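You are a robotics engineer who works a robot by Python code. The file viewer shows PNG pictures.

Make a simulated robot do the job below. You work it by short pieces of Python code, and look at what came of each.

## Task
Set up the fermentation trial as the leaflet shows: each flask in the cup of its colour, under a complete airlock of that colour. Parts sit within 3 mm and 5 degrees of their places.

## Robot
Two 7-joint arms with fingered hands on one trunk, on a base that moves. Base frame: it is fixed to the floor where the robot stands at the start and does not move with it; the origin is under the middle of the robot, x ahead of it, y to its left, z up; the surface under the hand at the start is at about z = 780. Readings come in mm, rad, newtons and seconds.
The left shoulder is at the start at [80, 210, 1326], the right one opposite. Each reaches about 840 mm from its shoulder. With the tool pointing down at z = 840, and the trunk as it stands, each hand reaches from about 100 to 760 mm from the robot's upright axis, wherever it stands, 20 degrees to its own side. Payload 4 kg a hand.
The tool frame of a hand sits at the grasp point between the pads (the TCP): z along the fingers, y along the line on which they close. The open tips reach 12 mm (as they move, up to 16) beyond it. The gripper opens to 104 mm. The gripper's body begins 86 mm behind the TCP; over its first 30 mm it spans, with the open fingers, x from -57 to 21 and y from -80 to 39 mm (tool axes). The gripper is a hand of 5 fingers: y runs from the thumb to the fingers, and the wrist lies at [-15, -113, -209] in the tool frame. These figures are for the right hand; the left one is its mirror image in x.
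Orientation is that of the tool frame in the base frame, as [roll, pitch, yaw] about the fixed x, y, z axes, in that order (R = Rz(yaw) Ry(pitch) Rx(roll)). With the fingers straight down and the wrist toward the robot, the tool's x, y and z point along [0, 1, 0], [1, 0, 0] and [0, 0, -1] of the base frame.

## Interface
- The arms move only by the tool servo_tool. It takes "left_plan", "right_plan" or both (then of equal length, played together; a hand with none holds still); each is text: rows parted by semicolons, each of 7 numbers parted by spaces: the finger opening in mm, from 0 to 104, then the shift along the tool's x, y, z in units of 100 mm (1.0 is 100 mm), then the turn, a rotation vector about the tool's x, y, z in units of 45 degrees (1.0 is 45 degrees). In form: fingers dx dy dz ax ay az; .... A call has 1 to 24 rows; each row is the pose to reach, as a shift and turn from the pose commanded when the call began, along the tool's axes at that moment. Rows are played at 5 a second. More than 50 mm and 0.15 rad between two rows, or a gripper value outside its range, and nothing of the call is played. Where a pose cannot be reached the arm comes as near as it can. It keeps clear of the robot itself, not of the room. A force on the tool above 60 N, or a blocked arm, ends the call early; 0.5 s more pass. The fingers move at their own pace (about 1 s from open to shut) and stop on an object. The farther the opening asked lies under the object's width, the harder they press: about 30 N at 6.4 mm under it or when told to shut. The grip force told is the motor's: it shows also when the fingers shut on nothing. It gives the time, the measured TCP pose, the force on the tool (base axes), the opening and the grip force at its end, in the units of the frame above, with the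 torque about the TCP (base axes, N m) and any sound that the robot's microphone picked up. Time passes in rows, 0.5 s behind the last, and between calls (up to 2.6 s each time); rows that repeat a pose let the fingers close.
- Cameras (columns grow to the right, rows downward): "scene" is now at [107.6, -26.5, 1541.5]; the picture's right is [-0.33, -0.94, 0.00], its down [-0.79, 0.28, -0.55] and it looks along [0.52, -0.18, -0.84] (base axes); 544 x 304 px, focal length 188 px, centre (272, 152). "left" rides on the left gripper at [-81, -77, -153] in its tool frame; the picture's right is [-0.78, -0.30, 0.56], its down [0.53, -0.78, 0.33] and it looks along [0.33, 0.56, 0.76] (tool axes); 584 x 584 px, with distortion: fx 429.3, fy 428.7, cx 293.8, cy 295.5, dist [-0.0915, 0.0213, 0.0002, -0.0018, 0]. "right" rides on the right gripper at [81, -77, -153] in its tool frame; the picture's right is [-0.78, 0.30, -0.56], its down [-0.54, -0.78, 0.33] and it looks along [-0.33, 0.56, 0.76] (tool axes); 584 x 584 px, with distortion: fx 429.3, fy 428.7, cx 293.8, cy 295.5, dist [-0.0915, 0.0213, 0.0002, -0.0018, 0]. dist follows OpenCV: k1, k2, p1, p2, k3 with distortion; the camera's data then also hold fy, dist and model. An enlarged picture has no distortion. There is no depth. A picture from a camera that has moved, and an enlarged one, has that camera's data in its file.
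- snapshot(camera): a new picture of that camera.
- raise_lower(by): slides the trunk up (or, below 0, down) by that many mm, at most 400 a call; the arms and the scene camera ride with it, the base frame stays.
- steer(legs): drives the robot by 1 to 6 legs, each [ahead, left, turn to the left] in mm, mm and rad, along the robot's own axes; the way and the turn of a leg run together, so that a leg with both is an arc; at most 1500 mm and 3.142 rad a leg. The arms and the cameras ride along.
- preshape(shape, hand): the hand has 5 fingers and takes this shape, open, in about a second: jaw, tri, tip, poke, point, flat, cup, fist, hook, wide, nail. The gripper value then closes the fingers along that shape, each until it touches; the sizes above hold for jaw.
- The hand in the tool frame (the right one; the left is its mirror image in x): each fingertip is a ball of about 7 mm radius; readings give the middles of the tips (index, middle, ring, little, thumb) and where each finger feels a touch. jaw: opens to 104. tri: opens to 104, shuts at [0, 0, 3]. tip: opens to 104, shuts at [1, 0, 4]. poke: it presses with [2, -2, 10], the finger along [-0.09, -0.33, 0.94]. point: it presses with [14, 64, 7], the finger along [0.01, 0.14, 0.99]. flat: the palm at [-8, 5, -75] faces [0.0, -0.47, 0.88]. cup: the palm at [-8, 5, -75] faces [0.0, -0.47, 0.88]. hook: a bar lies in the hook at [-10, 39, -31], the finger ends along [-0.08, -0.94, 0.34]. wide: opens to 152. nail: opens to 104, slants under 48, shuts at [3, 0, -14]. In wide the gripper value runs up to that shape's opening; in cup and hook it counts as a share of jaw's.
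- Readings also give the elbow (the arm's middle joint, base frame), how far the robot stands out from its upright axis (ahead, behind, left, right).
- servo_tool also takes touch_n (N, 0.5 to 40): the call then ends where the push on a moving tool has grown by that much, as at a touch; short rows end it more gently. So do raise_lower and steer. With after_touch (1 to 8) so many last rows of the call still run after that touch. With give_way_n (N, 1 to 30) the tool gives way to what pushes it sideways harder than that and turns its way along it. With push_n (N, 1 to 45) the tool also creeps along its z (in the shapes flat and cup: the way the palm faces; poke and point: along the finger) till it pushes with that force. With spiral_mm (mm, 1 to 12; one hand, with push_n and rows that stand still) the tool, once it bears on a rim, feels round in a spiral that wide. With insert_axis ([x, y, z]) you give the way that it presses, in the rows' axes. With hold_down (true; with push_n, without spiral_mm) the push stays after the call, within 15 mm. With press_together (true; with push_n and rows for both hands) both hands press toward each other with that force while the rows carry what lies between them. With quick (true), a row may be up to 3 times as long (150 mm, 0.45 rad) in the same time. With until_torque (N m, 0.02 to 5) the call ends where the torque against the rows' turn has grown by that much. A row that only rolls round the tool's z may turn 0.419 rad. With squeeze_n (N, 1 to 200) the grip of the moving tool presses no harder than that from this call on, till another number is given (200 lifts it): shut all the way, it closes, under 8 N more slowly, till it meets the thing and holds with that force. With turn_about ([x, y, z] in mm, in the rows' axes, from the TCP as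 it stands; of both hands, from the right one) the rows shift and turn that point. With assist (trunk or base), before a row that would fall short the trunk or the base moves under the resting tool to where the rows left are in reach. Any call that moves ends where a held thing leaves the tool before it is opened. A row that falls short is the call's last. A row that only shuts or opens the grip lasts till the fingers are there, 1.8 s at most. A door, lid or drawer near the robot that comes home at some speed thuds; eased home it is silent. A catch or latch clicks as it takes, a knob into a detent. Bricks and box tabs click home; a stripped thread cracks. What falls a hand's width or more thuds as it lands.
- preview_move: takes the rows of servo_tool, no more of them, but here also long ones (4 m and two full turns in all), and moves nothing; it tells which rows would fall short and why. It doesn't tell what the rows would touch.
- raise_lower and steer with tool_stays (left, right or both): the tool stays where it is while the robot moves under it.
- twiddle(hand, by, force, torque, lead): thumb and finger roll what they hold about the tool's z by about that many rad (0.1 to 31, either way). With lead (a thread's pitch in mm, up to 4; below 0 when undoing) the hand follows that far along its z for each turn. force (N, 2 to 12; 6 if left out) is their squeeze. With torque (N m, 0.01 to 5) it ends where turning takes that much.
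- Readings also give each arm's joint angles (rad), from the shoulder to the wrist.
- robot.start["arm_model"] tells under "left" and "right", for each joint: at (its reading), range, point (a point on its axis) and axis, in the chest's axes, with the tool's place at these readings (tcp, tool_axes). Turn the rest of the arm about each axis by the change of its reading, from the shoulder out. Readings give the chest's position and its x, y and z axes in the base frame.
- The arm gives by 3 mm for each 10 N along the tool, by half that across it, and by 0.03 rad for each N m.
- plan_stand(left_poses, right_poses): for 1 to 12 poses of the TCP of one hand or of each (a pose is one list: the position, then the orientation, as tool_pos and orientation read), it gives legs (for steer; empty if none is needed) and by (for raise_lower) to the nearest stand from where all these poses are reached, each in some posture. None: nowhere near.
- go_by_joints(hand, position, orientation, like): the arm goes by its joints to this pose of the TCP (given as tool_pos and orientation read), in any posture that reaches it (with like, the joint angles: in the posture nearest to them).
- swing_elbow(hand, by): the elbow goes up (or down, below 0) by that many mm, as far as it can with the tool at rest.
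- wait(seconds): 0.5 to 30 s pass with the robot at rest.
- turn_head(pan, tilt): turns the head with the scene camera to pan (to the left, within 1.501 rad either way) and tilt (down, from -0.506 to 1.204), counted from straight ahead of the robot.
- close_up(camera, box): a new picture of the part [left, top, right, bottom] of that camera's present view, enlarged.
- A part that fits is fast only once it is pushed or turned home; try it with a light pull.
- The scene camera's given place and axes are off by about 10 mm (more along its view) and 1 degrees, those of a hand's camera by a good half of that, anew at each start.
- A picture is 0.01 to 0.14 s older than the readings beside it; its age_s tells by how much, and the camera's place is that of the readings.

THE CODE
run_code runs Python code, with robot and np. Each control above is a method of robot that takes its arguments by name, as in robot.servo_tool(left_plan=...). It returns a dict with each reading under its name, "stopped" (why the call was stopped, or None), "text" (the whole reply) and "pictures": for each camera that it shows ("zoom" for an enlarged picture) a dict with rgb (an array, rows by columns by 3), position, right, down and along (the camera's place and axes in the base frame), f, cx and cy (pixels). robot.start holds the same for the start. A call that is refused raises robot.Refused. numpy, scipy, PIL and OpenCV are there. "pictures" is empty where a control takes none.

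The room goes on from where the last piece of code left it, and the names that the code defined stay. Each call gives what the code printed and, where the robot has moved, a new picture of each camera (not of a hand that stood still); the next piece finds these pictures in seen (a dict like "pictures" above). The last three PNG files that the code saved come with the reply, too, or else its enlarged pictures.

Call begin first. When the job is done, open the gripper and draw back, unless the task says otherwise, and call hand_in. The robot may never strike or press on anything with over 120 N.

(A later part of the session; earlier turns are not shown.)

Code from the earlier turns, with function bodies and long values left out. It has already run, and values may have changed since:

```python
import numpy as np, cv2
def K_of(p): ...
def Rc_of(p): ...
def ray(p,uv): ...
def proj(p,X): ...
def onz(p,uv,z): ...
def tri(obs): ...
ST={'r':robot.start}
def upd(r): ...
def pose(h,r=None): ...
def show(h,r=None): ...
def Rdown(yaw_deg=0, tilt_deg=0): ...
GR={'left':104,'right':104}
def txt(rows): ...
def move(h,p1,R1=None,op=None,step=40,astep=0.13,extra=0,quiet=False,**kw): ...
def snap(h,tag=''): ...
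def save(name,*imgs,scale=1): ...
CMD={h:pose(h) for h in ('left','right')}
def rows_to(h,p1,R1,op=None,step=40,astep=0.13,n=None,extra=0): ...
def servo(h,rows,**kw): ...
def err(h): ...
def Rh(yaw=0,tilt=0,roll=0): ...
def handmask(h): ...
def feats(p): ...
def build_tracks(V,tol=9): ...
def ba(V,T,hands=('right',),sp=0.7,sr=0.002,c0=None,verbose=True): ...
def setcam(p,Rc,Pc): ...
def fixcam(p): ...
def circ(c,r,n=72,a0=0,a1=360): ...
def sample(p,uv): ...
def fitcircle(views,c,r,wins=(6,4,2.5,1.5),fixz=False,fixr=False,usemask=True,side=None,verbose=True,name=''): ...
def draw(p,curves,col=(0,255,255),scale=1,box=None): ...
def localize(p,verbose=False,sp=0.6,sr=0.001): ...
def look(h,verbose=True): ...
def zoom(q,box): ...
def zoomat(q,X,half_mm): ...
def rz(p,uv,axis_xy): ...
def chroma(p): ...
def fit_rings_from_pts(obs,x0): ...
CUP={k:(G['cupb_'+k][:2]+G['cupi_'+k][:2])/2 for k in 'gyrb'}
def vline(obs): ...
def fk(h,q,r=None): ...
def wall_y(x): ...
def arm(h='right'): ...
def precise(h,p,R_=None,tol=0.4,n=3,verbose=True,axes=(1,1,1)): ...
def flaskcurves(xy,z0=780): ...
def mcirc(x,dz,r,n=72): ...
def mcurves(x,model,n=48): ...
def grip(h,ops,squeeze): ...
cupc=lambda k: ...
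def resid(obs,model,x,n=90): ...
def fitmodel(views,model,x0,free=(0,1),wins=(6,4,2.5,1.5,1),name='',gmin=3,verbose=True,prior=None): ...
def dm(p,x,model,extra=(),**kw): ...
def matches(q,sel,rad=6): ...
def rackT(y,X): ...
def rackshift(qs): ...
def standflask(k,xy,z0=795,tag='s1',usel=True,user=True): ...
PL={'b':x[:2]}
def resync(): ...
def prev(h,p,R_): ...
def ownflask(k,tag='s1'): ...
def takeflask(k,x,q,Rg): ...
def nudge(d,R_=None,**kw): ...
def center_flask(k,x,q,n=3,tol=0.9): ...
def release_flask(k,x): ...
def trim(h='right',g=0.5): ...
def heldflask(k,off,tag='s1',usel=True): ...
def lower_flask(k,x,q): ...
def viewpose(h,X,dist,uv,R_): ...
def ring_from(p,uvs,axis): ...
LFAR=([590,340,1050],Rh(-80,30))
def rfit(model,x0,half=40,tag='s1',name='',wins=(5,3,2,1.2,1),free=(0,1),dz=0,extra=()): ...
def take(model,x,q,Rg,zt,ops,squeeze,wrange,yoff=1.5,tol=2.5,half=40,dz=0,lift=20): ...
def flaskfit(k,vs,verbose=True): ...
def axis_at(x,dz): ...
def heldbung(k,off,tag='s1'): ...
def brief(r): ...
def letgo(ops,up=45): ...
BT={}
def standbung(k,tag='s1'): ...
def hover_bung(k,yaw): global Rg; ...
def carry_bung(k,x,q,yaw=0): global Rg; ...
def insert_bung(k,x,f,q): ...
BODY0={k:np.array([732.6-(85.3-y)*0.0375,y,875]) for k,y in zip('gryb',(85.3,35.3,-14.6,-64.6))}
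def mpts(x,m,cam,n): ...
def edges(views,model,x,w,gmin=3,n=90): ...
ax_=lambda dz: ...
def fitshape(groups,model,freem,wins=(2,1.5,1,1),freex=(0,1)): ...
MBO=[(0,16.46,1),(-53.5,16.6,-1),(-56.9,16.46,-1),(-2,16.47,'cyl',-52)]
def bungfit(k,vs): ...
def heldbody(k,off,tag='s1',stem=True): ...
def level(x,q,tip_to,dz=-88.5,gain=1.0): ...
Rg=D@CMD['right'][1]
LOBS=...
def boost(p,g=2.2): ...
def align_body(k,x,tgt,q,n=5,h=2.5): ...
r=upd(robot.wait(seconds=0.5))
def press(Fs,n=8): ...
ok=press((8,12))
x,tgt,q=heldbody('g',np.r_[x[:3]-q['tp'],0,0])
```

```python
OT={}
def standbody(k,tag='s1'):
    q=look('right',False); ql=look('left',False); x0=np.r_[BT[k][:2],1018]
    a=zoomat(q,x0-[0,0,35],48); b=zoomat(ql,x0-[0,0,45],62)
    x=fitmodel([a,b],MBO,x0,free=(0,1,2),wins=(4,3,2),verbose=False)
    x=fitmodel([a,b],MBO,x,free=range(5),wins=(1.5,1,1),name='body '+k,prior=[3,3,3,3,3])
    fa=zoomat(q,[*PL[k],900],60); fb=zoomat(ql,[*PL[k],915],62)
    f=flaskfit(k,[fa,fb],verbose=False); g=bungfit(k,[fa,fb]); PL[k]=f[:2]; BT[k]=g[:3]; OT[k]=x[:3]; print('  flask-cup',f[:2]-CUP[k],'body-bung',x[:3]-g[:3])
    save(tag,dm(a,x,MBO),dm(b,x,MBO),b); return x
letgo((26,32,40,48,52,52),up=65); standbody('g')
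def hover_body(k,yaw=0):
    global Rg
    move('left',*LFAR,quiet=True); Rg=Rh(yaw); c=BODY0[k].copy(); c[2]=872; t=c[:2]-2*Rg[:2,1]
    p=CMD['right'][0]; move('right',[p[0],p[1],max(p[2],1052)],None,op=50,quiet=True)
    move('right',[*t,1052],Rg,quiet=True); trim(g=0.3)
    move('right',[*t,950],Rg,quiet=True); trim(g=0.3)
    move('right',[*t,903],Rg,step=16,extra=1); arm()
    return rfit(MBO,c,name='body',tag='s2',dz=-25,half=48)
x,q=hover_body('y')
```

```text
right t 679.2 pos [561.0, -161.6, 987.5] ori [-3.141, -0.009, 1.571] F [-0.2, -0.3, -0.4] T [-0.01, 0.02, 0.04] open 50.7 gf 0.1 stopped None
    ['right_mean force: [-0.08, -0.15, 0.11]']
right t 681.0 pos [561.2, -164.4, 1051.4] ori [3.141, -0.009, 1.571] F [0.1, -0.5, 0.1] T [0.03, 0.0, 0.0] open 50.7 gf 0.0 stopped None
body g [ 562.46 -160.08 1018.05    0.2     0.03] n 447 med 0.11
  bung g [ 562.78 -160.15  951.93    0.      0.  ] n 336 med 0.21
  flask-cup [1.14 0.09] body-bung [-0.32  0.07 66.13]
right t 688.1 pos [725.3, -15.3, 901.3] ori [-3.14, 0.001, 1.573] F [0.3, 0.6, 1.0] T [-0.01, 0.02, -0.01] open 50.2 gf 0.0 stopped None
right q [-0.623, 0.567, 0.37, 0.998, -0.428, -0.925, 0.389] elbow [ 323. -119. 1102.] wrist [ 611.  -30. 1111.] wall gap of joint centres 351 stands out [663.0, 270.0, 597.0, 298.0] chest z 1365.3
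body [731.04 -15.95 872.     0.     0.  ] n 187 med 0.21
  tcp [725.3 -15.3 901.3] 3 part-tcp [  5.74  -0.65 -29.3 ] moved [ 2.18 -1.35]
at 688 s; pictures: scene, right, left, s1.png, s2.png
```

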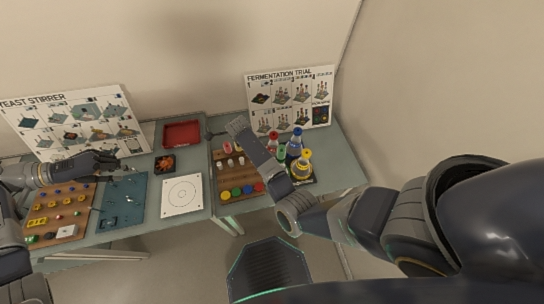

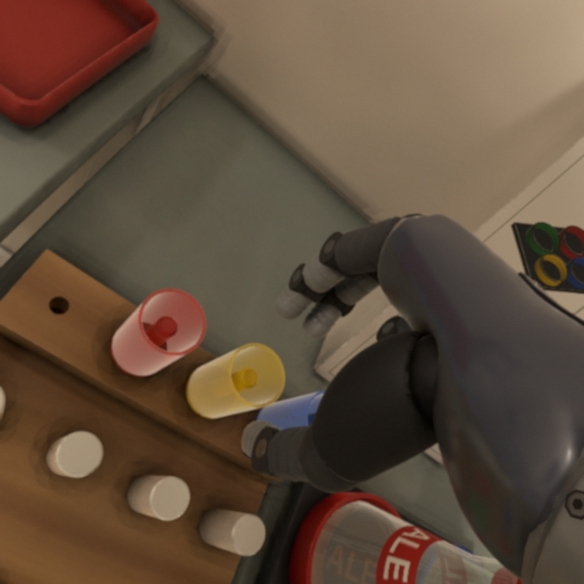

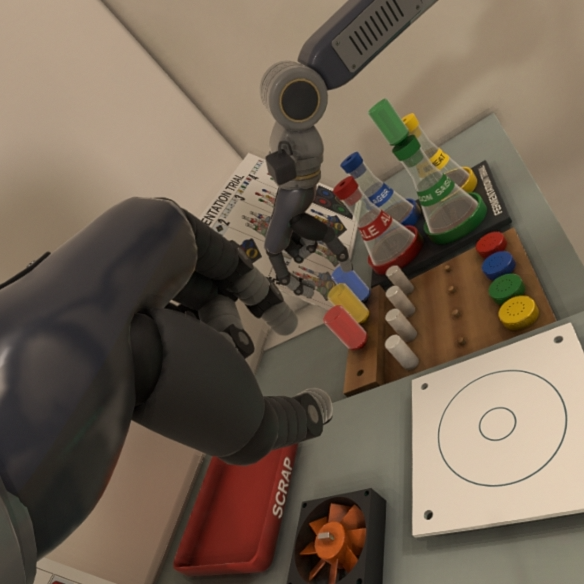

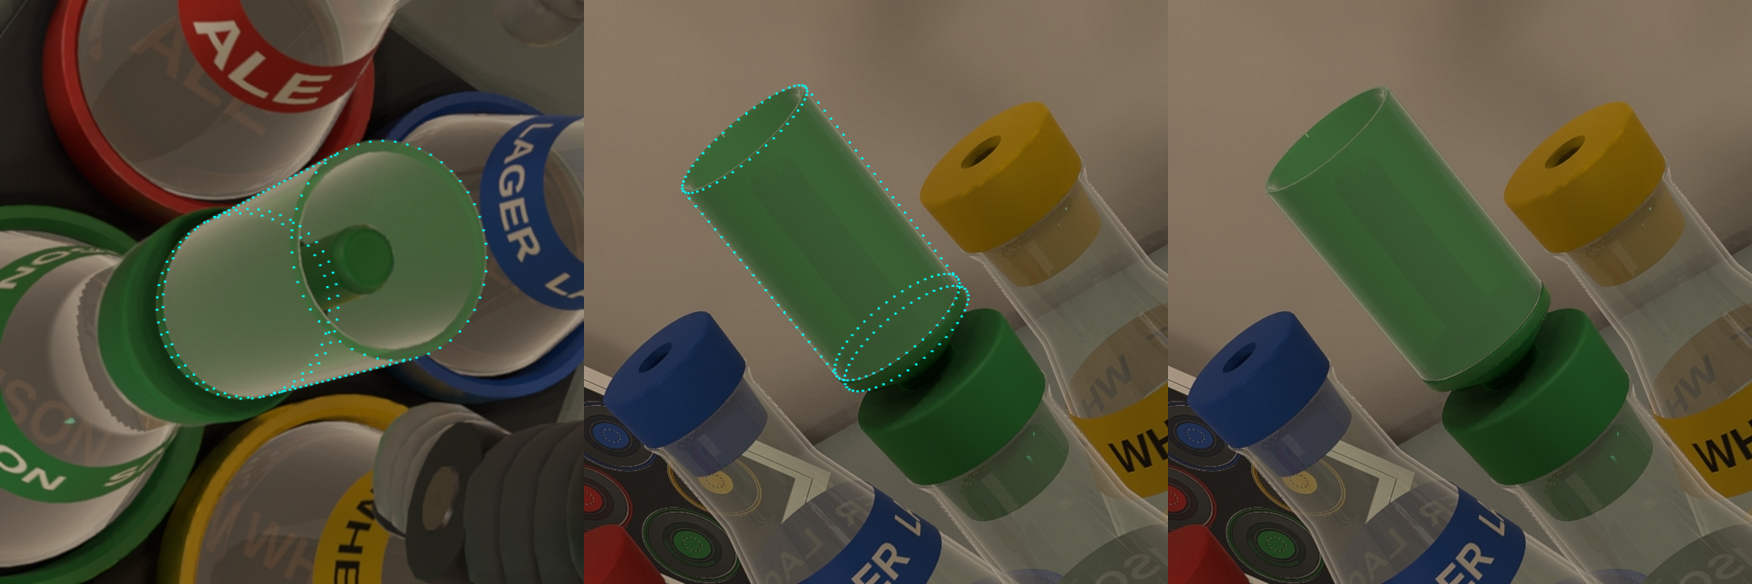

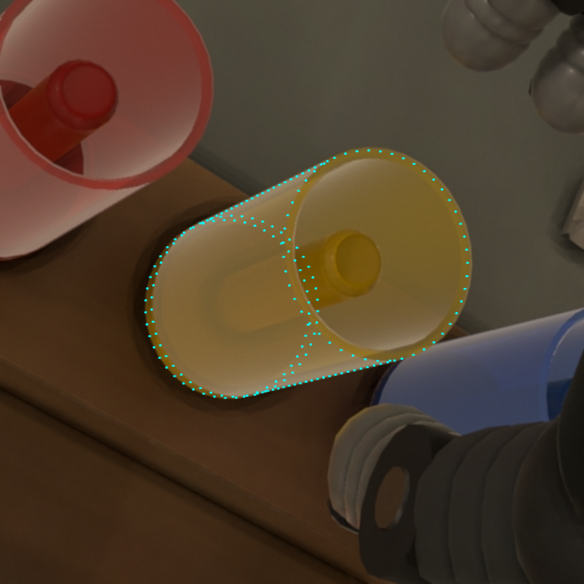

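```python
TOP={'g':1018,'y':952,'b':952,'r':952}
def clearance(dz=0,h='right',skip=()):
    P,Rt=fk(h,ST['r'][h+'_joint angles']); tp,tR=pose(h); P=P+(tp-P[7]); P[4:]+=[0,0,dz]; tp=tp+[0,0,dz]; out={}
    sg=1 if h=='right' else -1
    hb=tp+tR@np.array([-15*sg,-45,-125])
    caps=[(P[1],P[3],60),(P[3],P[5],55),(P[5],hb,52)]
    for k in TOP:
        if k in skip: continue
        zs=np.arange(800,TOP[k]+0.1,4); zs[-1]=TOP[k]; rr=np.where(zs<890,42.5-(zs-803).clip(0)*0.28,20); A_=np.c_[np.tile(PL[k],(len(zs),1)),zs]
        best=1e9
        for a,b,r in caps:
            for t in np.linspace(0,1,15):
                c=a+(b-a)*t; dh=np.maximum(np.linalg.norm(A_[:,:2]-c[:2],axis=1)-rr,0); best=min(best,np.min(np.hypot(dh,A_[:,2]-c[2]))-r)
        L_=(A_-tp)@tR; L_[:,0]*=sg; lo=np.array([-58,-75,-129]); hi=np.array([24,60,-43]); dd=np.maximum(np.maximum(lo-L_,L_-hi),0)
        hd=np.min(np.hypot(np.maximum(np.hypot(dd[:,0],dd[:,1])-rr,0),dd[:,2]))
        out[k]=(round(best),round(hd))
    print('  clearance (arm, hand box)',out); return min(min(v) for v in out.values())
def carry_body(k,x,q,via,yaw=0,zc=1038):
    global Rg
    if clearance(842-q['tp'][2])<12: print('too close'); return None
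    res=take(MBO,x,q,Rg,842,[46,42,38,34,20,0,0,0],18,(20,32),yoff=2,half=48,dz=-25,lift=0,tol=2.0)
    if not res: return None
    r=nudge([0,0,36],step=3,extra=1,touch_n=6); brief(r)
    if r['stopped']: return None
    trim(g=0.3); p=CMD['right'][0]; move('right',[p[0],p[1],zc],Rg,step=25,quiet=True); trim(g=0.3)
    Rg=Rh(yaw); off=np.r_[1.7*Rg[:2,1]+1.0*Rg[:2,0],30.7,0,0]
    for v in via: move('right',[*v,zc],Rg,step=25,quiet=True); trim(g=0.3)
    move('right',[*(BT[k][:2]-off[:2]),zc],Rg,step=25,quiet=True); trim(g=0.3)
    move('right',[*(BT[k][:2]-off[:2]),1019],Rg,step=8,extra=1); arm(); clearance(-35,skip=(k,))
    move('left',*LOBS[k],extra=1,quiet=True)
    return heldbody(k,off,'s2')
LOBS['y']=([430,-10,1050],Rh(-58,32))
res=carry_body('y',x,q,[(672,-170)],yaw=0)
```

```text
clearance (arm, hand box) {'g': (47, 100), 'y': (166, 186), 'b': (168, 170), 'r': (65, 70)}
right t 690.9 pos [731.0, -14.8, 842.4] ori [-3.142, 0.001, 1.573] F [-0.2, -0.9, 0.5] T [-0.02, 0.01, 0.02] open 50.2 gf 0.2 stopped None
at grip [731.24 -15.53 872.     0.     0.  ] n 172 med 0.21
  tcp [731.  -14.8 842.4] 7 part-tcp [ 0.24 -0.73 29.6 ] moved [0.2  0.42]
right t 693.4 pos [730.6, -14.9, 842.3] ori [-3.142, 0.001, 1.573] F [0.1, -0.6, 0.2] T [-0.02, -0.03, 0.01] open 26.5 gf 13.0 stopped None
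[[8.0, 22.6, 4.2], [-8.1, 19.4, 3.7], [-24.6, -7.0, -58.5], [-36.5, -7.7, -65.4], [0.1, -19.5, 3.2]] [('right_touch', [[7.1, 17.5, 2.4], [-5.4, 14.7, 3.7], None, None, [0.5, -15.4, 3.0]])]
right t 696.2 pos [729.6, -15.4, 878.4] ori [-3.142, 0.001, 1.573] F [-0.2, -0.1, 0.1] T [-0.03, -0.02, -0.02] open 26.5 gf 12.8 stopped None
    ['right_touch: [[6.4, 16.5, 2.7], [-6.0, 14.1, 4.1], -, -, [0.1, -14.8, 2.4]]']
right t 703.3 pos [553.1, -264.0, 1018.7] ori [-3.137, 0.001, 1.575] F [-0.6, 0.0, 0.4] T [0.0, -0.01, 0.02] open 25.1 gf 12.6 stopped None
right q [-0.335, 0.031, 0.639, 2.054, 0.169, -1.463, -0.281] elbow [ 199. -200. 1066.] wrist [ 439. -279. 1229.] wall gap of joint centres 292 stands out [518.0, 270.0, 597.0, 325.0] chest z 1365.8
  clearance (arm, hand box) {'g': (91, 61), 'b': (156, 81), 'r': (186, 105)}
body y [ 554.19 -262.82 1050.63   -2.73    2.02] n 374 med 0.11
  bung y [ 554.78 -263.39  952.48    0.      0.  ] n 329 med 0.2
  tcp [ 553.7  -264.27 1019.15] 237 45 flask [ 554.46 -263.18  795.16] TIP-hole [-2.37 -1.76  9.7 ] body-tcp [ 0.5   1.45 31.48]
at 707 s; pictures: scene, right, left, s1.png, s2.png
```

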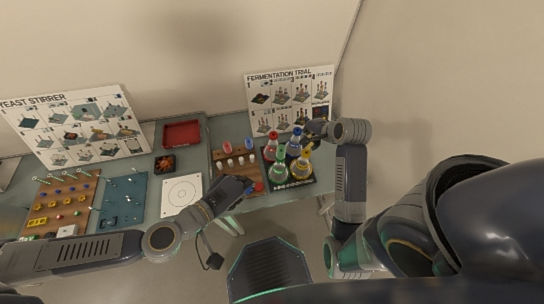

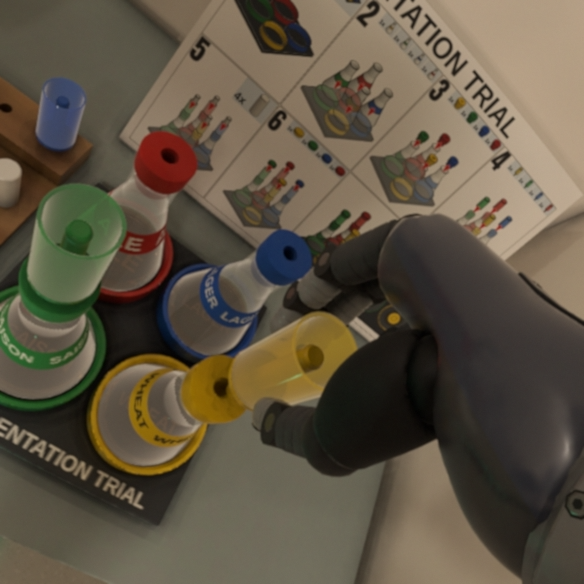

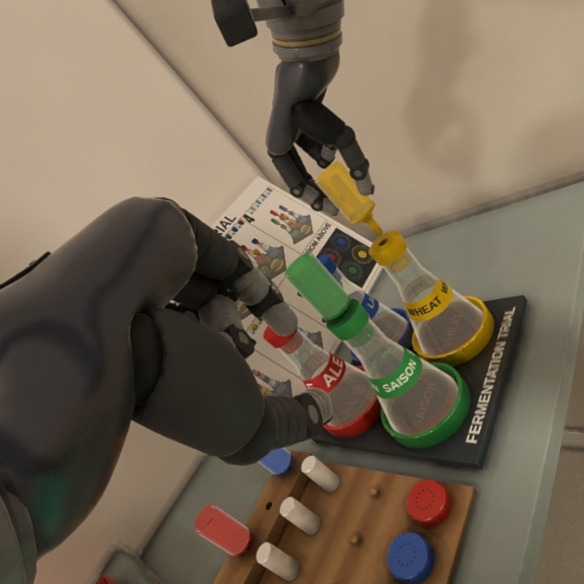

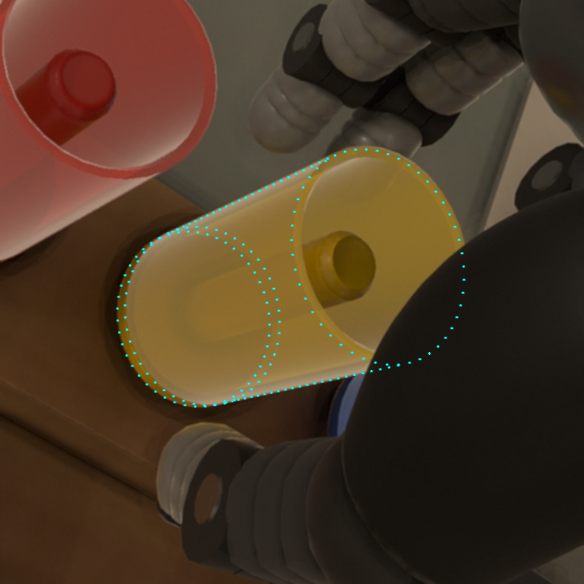

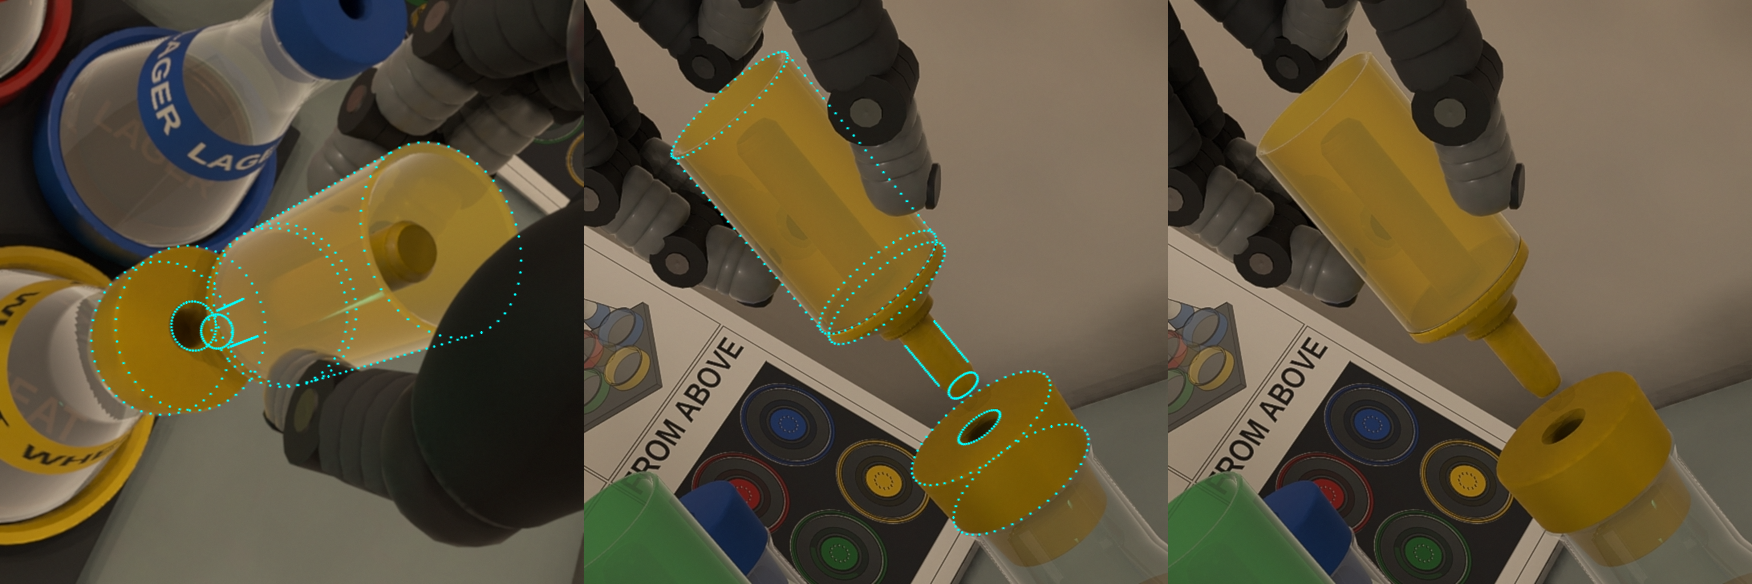

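```python
arm('left')
def insert_body(k,x,tgt,q):
    x,tgt,q=align_body(k,x,tgt,q)
    e=axis_at(x,-88.5)-tgt
    if np.linalg.norm(e[:2])>1.5: print('not aligned'); return False
    r=nudge([*(-0.4*e[:2]),-e[2]-23],step=1.5,touch_n=4); brief(r)
    x,tgt,q=heldbody(k,np.r_[x[:3]-q['tp'],0,0])
    if x[2]-tgt[2]>68.5: print('not down'); return False
    return ('snap' in r['text']) or press((8,12))
ok=insert_body('y',*res); print(ok)
if ok: letgo((26,32,40,48,52,52),up=65); standbody('y','s2'); TOP['y']=1018
```

```text
left q [0.962, 1.206, -2.519, 2.204, 2.26, 0.588, -1.377] elbow [ 364.  452. 1274.] wrist [ 332.  172. 1168.] wall gap of joint centres 560 stands out [481.0, 270.0, 521.0, 325.0] chest z 1365.7
body y [ 555.63 -264.33 1043.28   -0.06    0.53] n 373 med 0.1
  bung y [ 554.88 -263.42  952.36    0.      0.  ] n 327 med 0.2
  tcp [ 555.59 -264.64 1012.1 ] 249 45 flask [ 554.48 -263.15  795.1 ] TIP-hole [ 0.33 -0.9   2.42] body-tcp [ 0.04  0.31 31.18]
body y [ 554.94 -263.37 1043.08   -0.16    0.33] n 372 med 0.11
  bung y [ 554.88 -263.47  952.35    0.      0.  ] n 321 med 0.2
  tcp [ 554.06 -262.18 1012.15] 250 48 flask [ 554.47 -263.17  795.09] TIP-hole [-0.17  0.02  2.23] body-tcp [ 0.88 -1.19 30.93]
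right t 712.5 pos [555.7, -264.3, 986.8] ori [3.127, -0.024, 1.569] F [-0.6, 0.6, 1.5] T [0.01, 0.02, -0.01] open 24.6 gf 12.8 stopped None
    ['right_touch: [[7.0, 16.0, 2.9], [-6.7, 13.3, 2.5], -, -, [1.0, -16.2, 2.6]]']
body y [ 556.63 -263.24 1018.39    0.17    1.06] n 364 med 0.11
  bung y [ 555.92 -263.42  952.78    0.      0.  ] n 301 med 0.2
  tcp [ 556.95 -263.72  987.9 ] 240 50 flask [ 555.03 -263.12  795.55] TIP-hole [  0.07   0.39 -22.89] body-tcp [-0.32  0.49 30.48]
right t 714.3 pos [554.9, -264.9, 985.7] ori [3.122, -0.021, 1.568] F [-2.4, 0.0, 6.7] T [0.01, 0.0, -0.02] open 24.0 gf 17.6 stopped None
    ['right_mean force: [-1.53, -0.32, 6.9]', 'right_touch: [[6.9, 15.4, 3.0], [-5.4, 13.0, 3.8], -, -, [0.1, -15.8, 2.6]]', 'heard: snap']
   relieved [-0.52, -0.03, -0.6] [554.8, -265.6, 986.8]
True
right t 718.0 pos [554.9, -265.6, 987.1] ori [3.126, -0.022, 1.569] F [0.6, 0.6, 0.2] T [0.01, -0.01, 0.01] open 50.7 gf 0.0 stopped None
    ['right_mean force: [-0.13, -0.21, -0.14]']
right t 719.8 pos [554.6, -265.2, 1053.5] ori [3.126, -0.022, 1.569] F [0.5, 0.4, 0.3] T [0.0, 0.0, 0.02] open 50.7 gf 0.1 stopped None
body y [ 555.06 -263.19 1018.33    0.1     0.26] n 437 med 0.1
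  bung y [ 555.24 -263.35  952.49    0.      0.  ] n 330 med 0.2
  flask-cup [-0.08  0.69] body-bung [-0.18  0.16 65.84]
at 720 s; pictures: scene, right, s1.png, s2.png
```

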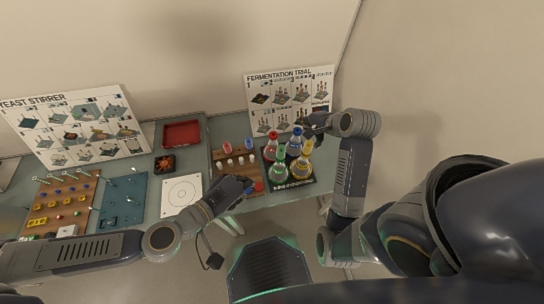

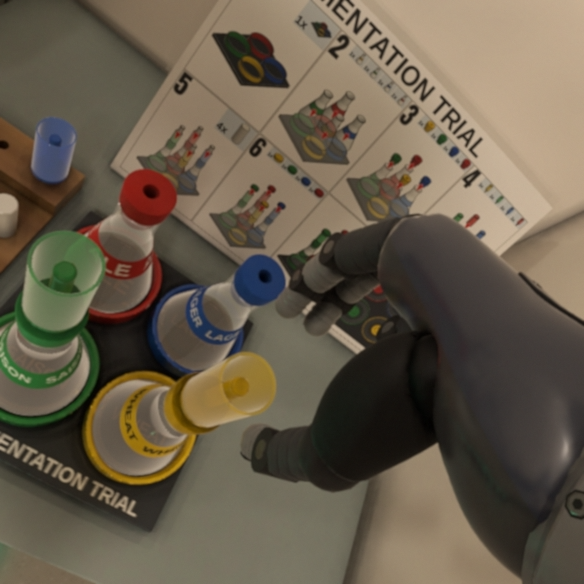

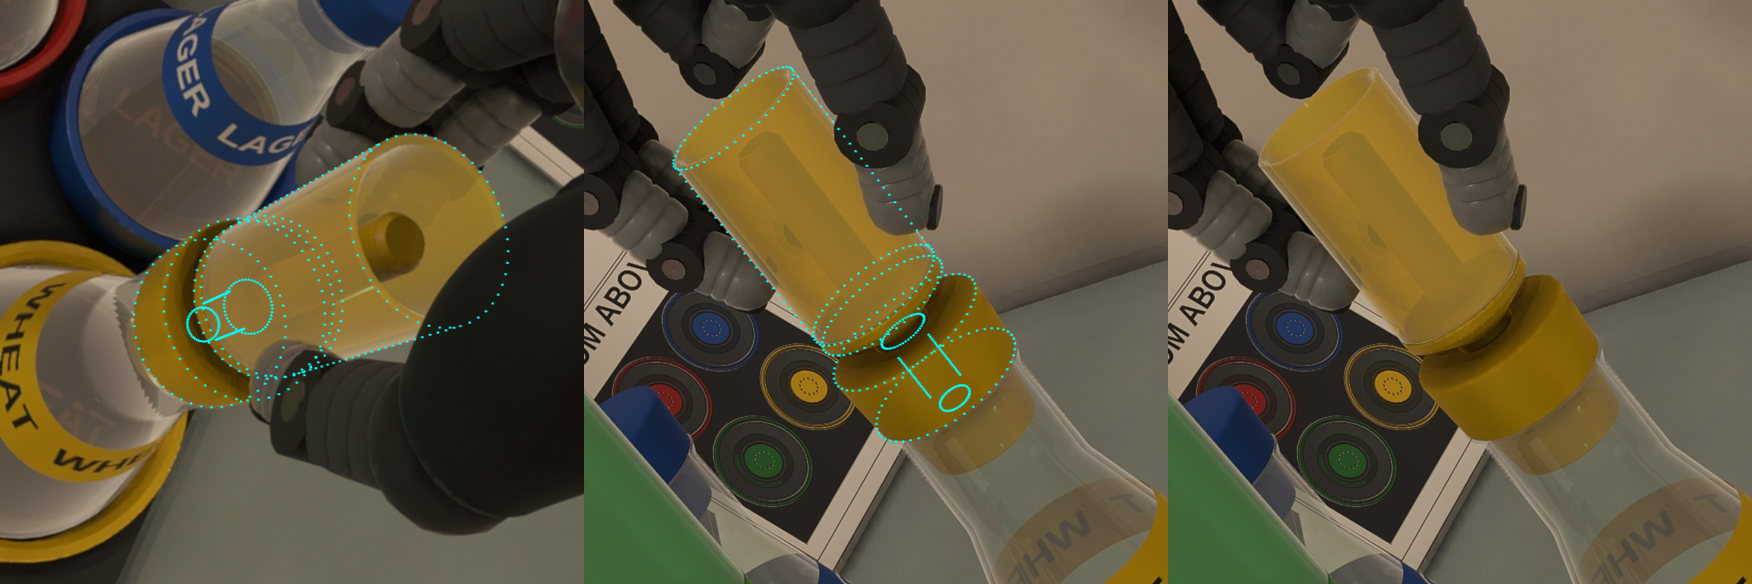

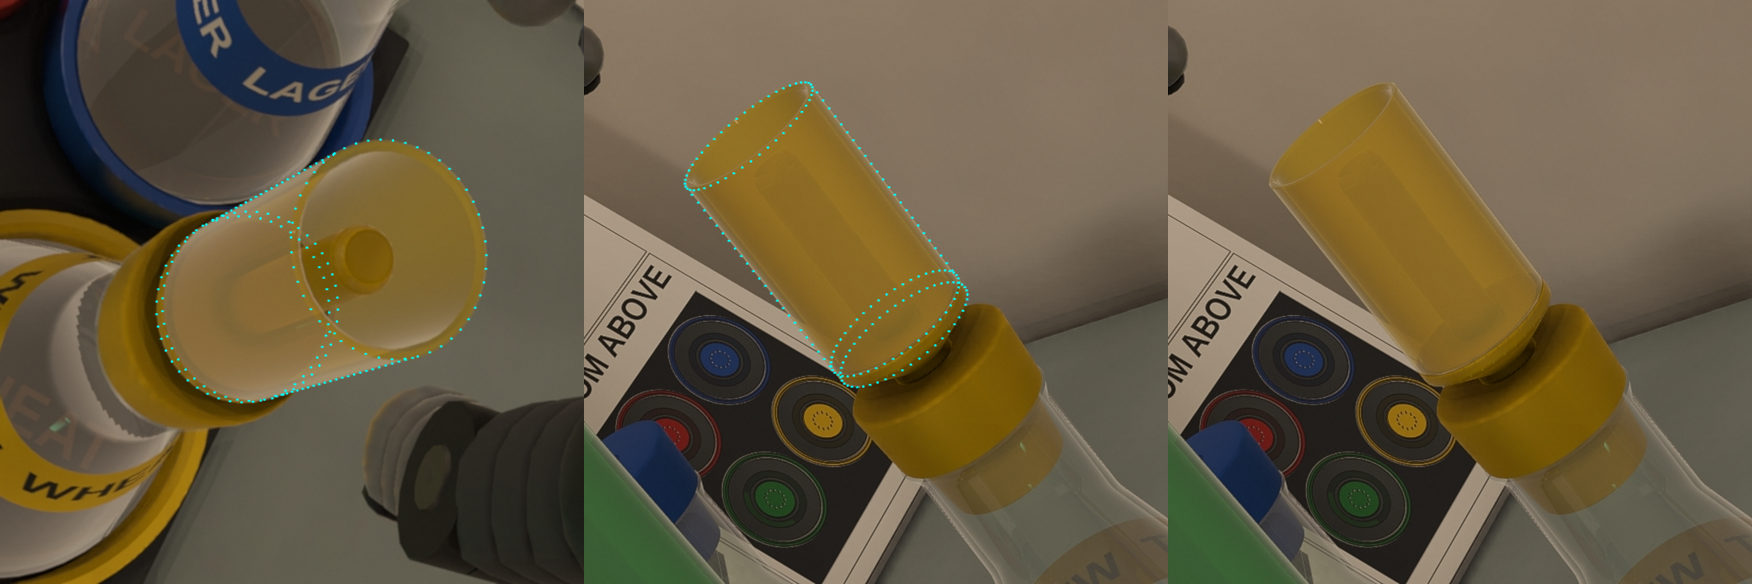

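```python
move('left',[480,150,1070],Rh(-70,32)); arm('left')
x,q=hover_body('b',-18); arm('left'); clearance(842-q['tp'][2])
```

```text
left t 721.6 pos [481.2, 147.1, 1070.4] ori [2.582, -0.002, 0.353] F [-0.1, -0.7, 0.6] T [-0.01, -0.01, -0.04] open 29.9 gf 0.1 stopped None
left q [1.737, 1.061, -1.998, 1.936, 2.166, -0.84, -1.468] elbow [ 148.  470. 1225.] wrist [ 420.  348. 1188.] wall gap of joint centres 721 stands out [492.0, 270.0, 543.0, 327.0] chest z 1364.5
right t 728.2 pos [725.0, -63.1, 902.2] ori [-3.141, 0.001, 1.258] F [-0.5, 0.2, 0.2] T [0.02, -0.03, 0.02] open 50.0 gf 0.1 stopped None
right q [-0.593, 0.545, 0.349, 1.031, -0.588, -1.031, 0.726] elbow [ 322. -125. 1100.] wrist [ 611.  -42. 1113.] wall gap of joint centres 351 stands out [658.0, 270.0, 595.0, 298.0] chest z 1365.7
body [728.84 -66.31 872.     0.     0.  ] n 222 med 0.5
  tcp [725.16 -62.17 902.11] 61 part-tcp [  3.68  -4.14 -30.11] moved [ 1.86 -1.71]
left q [1.237, 1.168, -1.595, 0.906, 2.414, -1.562, -1.85] elbow [ 284.  479. 1248.] wrist [ 569.  542. 1176.] wall gap of joint centres 771 stands out [658.0, 270.0, 595.0, 298.0] chest z 1365.7
  clearance (arm, hand box) {'g': (36, 75), 'y': (128, 161), 'b': (135, 132), 'r': (32, 35)}
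at 728 s; pictures: scene, right, left, s2.png
```

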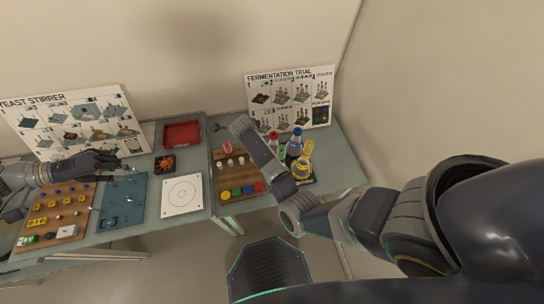

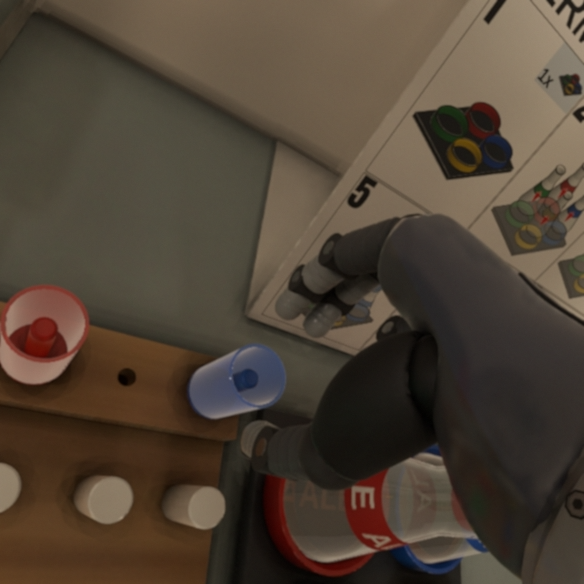

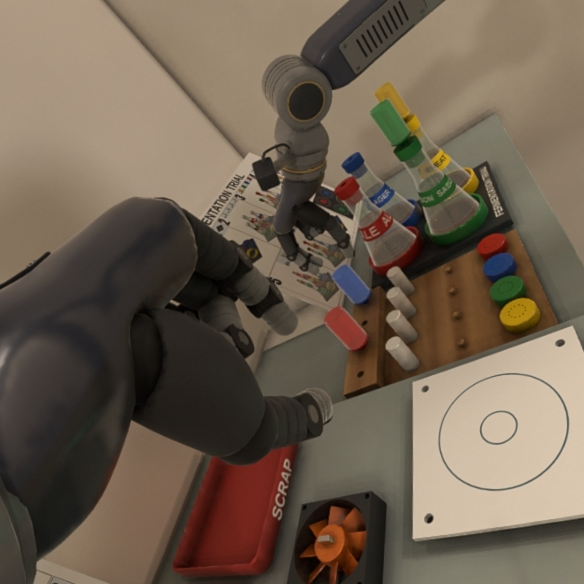

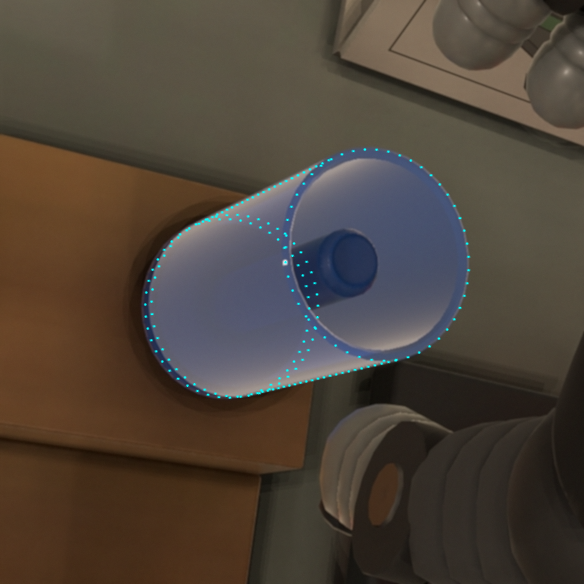

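```python
res=carry_body('b',x,q,[],yaw=0)
if res:
    ok=insert_body('b',*res); print(ok)
    if ok: letgo((26,32,40,48,52,52),up=65); standbody('b','s2'); TOP['b']=1018
```

```text
clearance (arm, hand box) {'g': (36, 75), 'y': (128, 161), 'b': (135, 132), 'r': (32, 35)}
right t 731.1 pos [726.9, -66.2, 843.0] ori [3.141, 0.003, 1.259] F [0.0, 0.5, 0.2] T [0.01, 0.03, -0.03] open 50.0 gf 0.2 stopped None
at grip [728.49 -65.55 872.     0.     0.  ] n 175 med 0.28
  tcp [726.05 -65.64 843.53] 26 part-tcp [ 2.45  0.09 28.47] moved [-0.35  0.76]
right t 731.7 pos [727.5, -64.4, 839.8] ori [3.141, 0.003, 1.259] F [0.0, 0.2, -0.3] T [0.0, 0.03, -0.02] open 50.0 gf 0.0 stopped None
at grip [728.54 -65.17 872.     0.     0.  ] n 174 med 0.24
  tcp [728.18 -62.69 839.46] 23 part-tcp [ 0.35 -2.48 32.54] moved [0.04 0.38]
right t 732.4 pos [727.1, -66.3, 844.1] ori [3.141, 0.003, 1.259] F [0.3, 0.2, 0.6] T [-0.01, 0.03, 0.0] open 50.0 gf 0.1 stopped None
at grip [728.33 -65.28 872.     0.     0.  ] n 180 med 0.3
  tcp [728.01 -65.12 843.43] 27 part-tcp [ 0.32 -0.16 28.57] moved [-0.2  -0.11]
right t 734.6 pos [727.2, -66.2, 844.3] ori [3.141, 0.003, 1.259] F [-0.9, -0.2, 0.1] T [0.02, 0.01, -0.02] open 28.5 gf 13.0 stopped None
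[[8.6, 21.7, 4.4], [-9.2, 20.0, 3.3], [-25.1, -6.2, -63.9], [-36.2, -6.0, -70.4], [0.9, -18.7, 3.0]] [('right_touch', [[8.2, 19.2, 3.2], [-7.8, 15.5, 2.8], None, None, [2.2, -13.1, 2.8]])]
right t 737.5 pos [726.3, -66.7, 878.8] ori [3.141, 0.003, 1.259] F [-0.4, -0.3, -0.1] T [-0.04, 0.04, -0.03] open 28.4 gf 12.6 stopped None
    ['right_touch: [[7.5, 17.2, 2.4], [-7.0, 14.7, 3.0], -, -, [2.8, -12.6, 2.7]]']
right t 742.6 pos [662.9, -270.5, 1018.2] ori [3.139, -0.002, 1.57] F [-0.4, -0.4, -0.5] T [0.0, 0.01, -0.03] open 28.1 gf 12.8 stopped None
right q [-0.215, 0.407, 0.557, 1.672, 0.014, -1.408, -0.372] elbow [ 308. -176. 1084.] wrist [ 548. -284. 1230.] wall gap of joint centres 293 stands out [594.0, 270.0, 595.0, 332.0] chest z 1366.1
  clearance (arm, hand box) {'g': (96, 71), 'y': (49, 15), 'r': (140, 96)}
body b [ 669.73 -269.28 1048.77   -0.99    6.72] n 389 med 0.21
  bung b [ 665.39 -269.64  951.85    0.      0.  ] n 330 med 0.2
  tcp [ 662.43 -270.12 1018.58] 209 27 flask [ 664.97 -269.24  794.66] TIP-hole [-1.54 -0.51  8.63] body-tcp [ 7.3   0.84 30.19]
body b [ 666.   -268.92 1042.09   -0.45    1.93] n 390 med 0.2
  bung b [ 665.38 -269.79  951.92    0.      0.  ] n 329 med 0.2
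  tcp [ 661.49 -271.75 1009.79] 224 28 flask [ 665.03 -269.35  794.68] TIP-hole [-1.06  0.46  1.69] body-tcp [ 4.51  2.83 32.3 ]
body b [ 665.13 -269.68 1042.89   -0.35   -0.34] n 387 med 0.18
  bung b [ 665.34 -269.61  952.05    0.      0.  ] n 333 med 0.2
  tcp [ 662.46 -272.44 1012.49] 209 24 flask [ 665.01 -269.2   794.81] TIP-hole [ 0.11 -0.39  2.35] body-tcp [ 2.67  2.76 30.41]
right t 750.9 pos [663.6, -270.7, 989.1] ori [3.078, -0.011, 1.571] F [-0.4, 0.2, 0.6] T [-0.02, 0.02, 0.03] open 27.7 gf 12.7 stopped None
    ['right_touch: [[7.0, 18.2, 4.2], [-6.5, 16.3, 2.6], -, -, [2.8, -12.2, 2.8]]']
body b [ 666.3  -268.7  1018.65   -0.74    1.26] n 388 med 0.19
  bung b [ 665.58 -269.64  952.07    0.      0.  ] n 316 med 0.21
  tcp [ 663.45 -270.29  989.44] 223 28 flask [ 665.12 -269.23  794.78] TIP-hole [ -0.32   0.29 -21.91] body-tcp [ 2.85  1.59 29.21]
right t 752.7 pos [661.0, -270.0, 985.8] ori [3.071, -0.01, 1.568] F [-2.0, 0.5, 8.4] T [0.02, 0.01, -0.01] open 27.8 gf 18.2 stopped None
    ['right_mean force: [-2.05, -0.72, 6.72]', 'right_touch: [[8.0, 17.7, 2.8], [-7.5, 16.5, 2.8], -, -, [1.8, -12.4, 2.1]]', 'heard: snap']
   relieved [-0.65, -0.11, 2.11] [662.6, -270.5, 986.8]
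True
right t 756.7 pos [661.8, -271.9, 987.0] ori [3.076, -0.011, 1.569] F [0.7, 0.6, -0.6] T [-0.03, -0.03, -0.03] open 51.5 gf 0.0 stopped None
    ['right_mean force: [-0.46, -0.35, 0.73]']
right t 758.4 pos [661.9, -270.8, 1052.7] ori [3.076, -0.011, 1.569] F [0.3, 0.0, -0.7] T [0.0, -0.03, 0.0] open 51.5 gf 0.0 stopped None
body b [ 665.72 -269.78 1017.73    0.35    0.61] n 446 med 0.11
  bung b [ 665.49 -269.82  951.86    0.      0.  ] n 339 med 0.21
  flask-cup [0.35 0.87] body-bung [ 0.23  0.04 65.87]
at 758 s; pictures: scene, right, left, s1.png, s2.png
```

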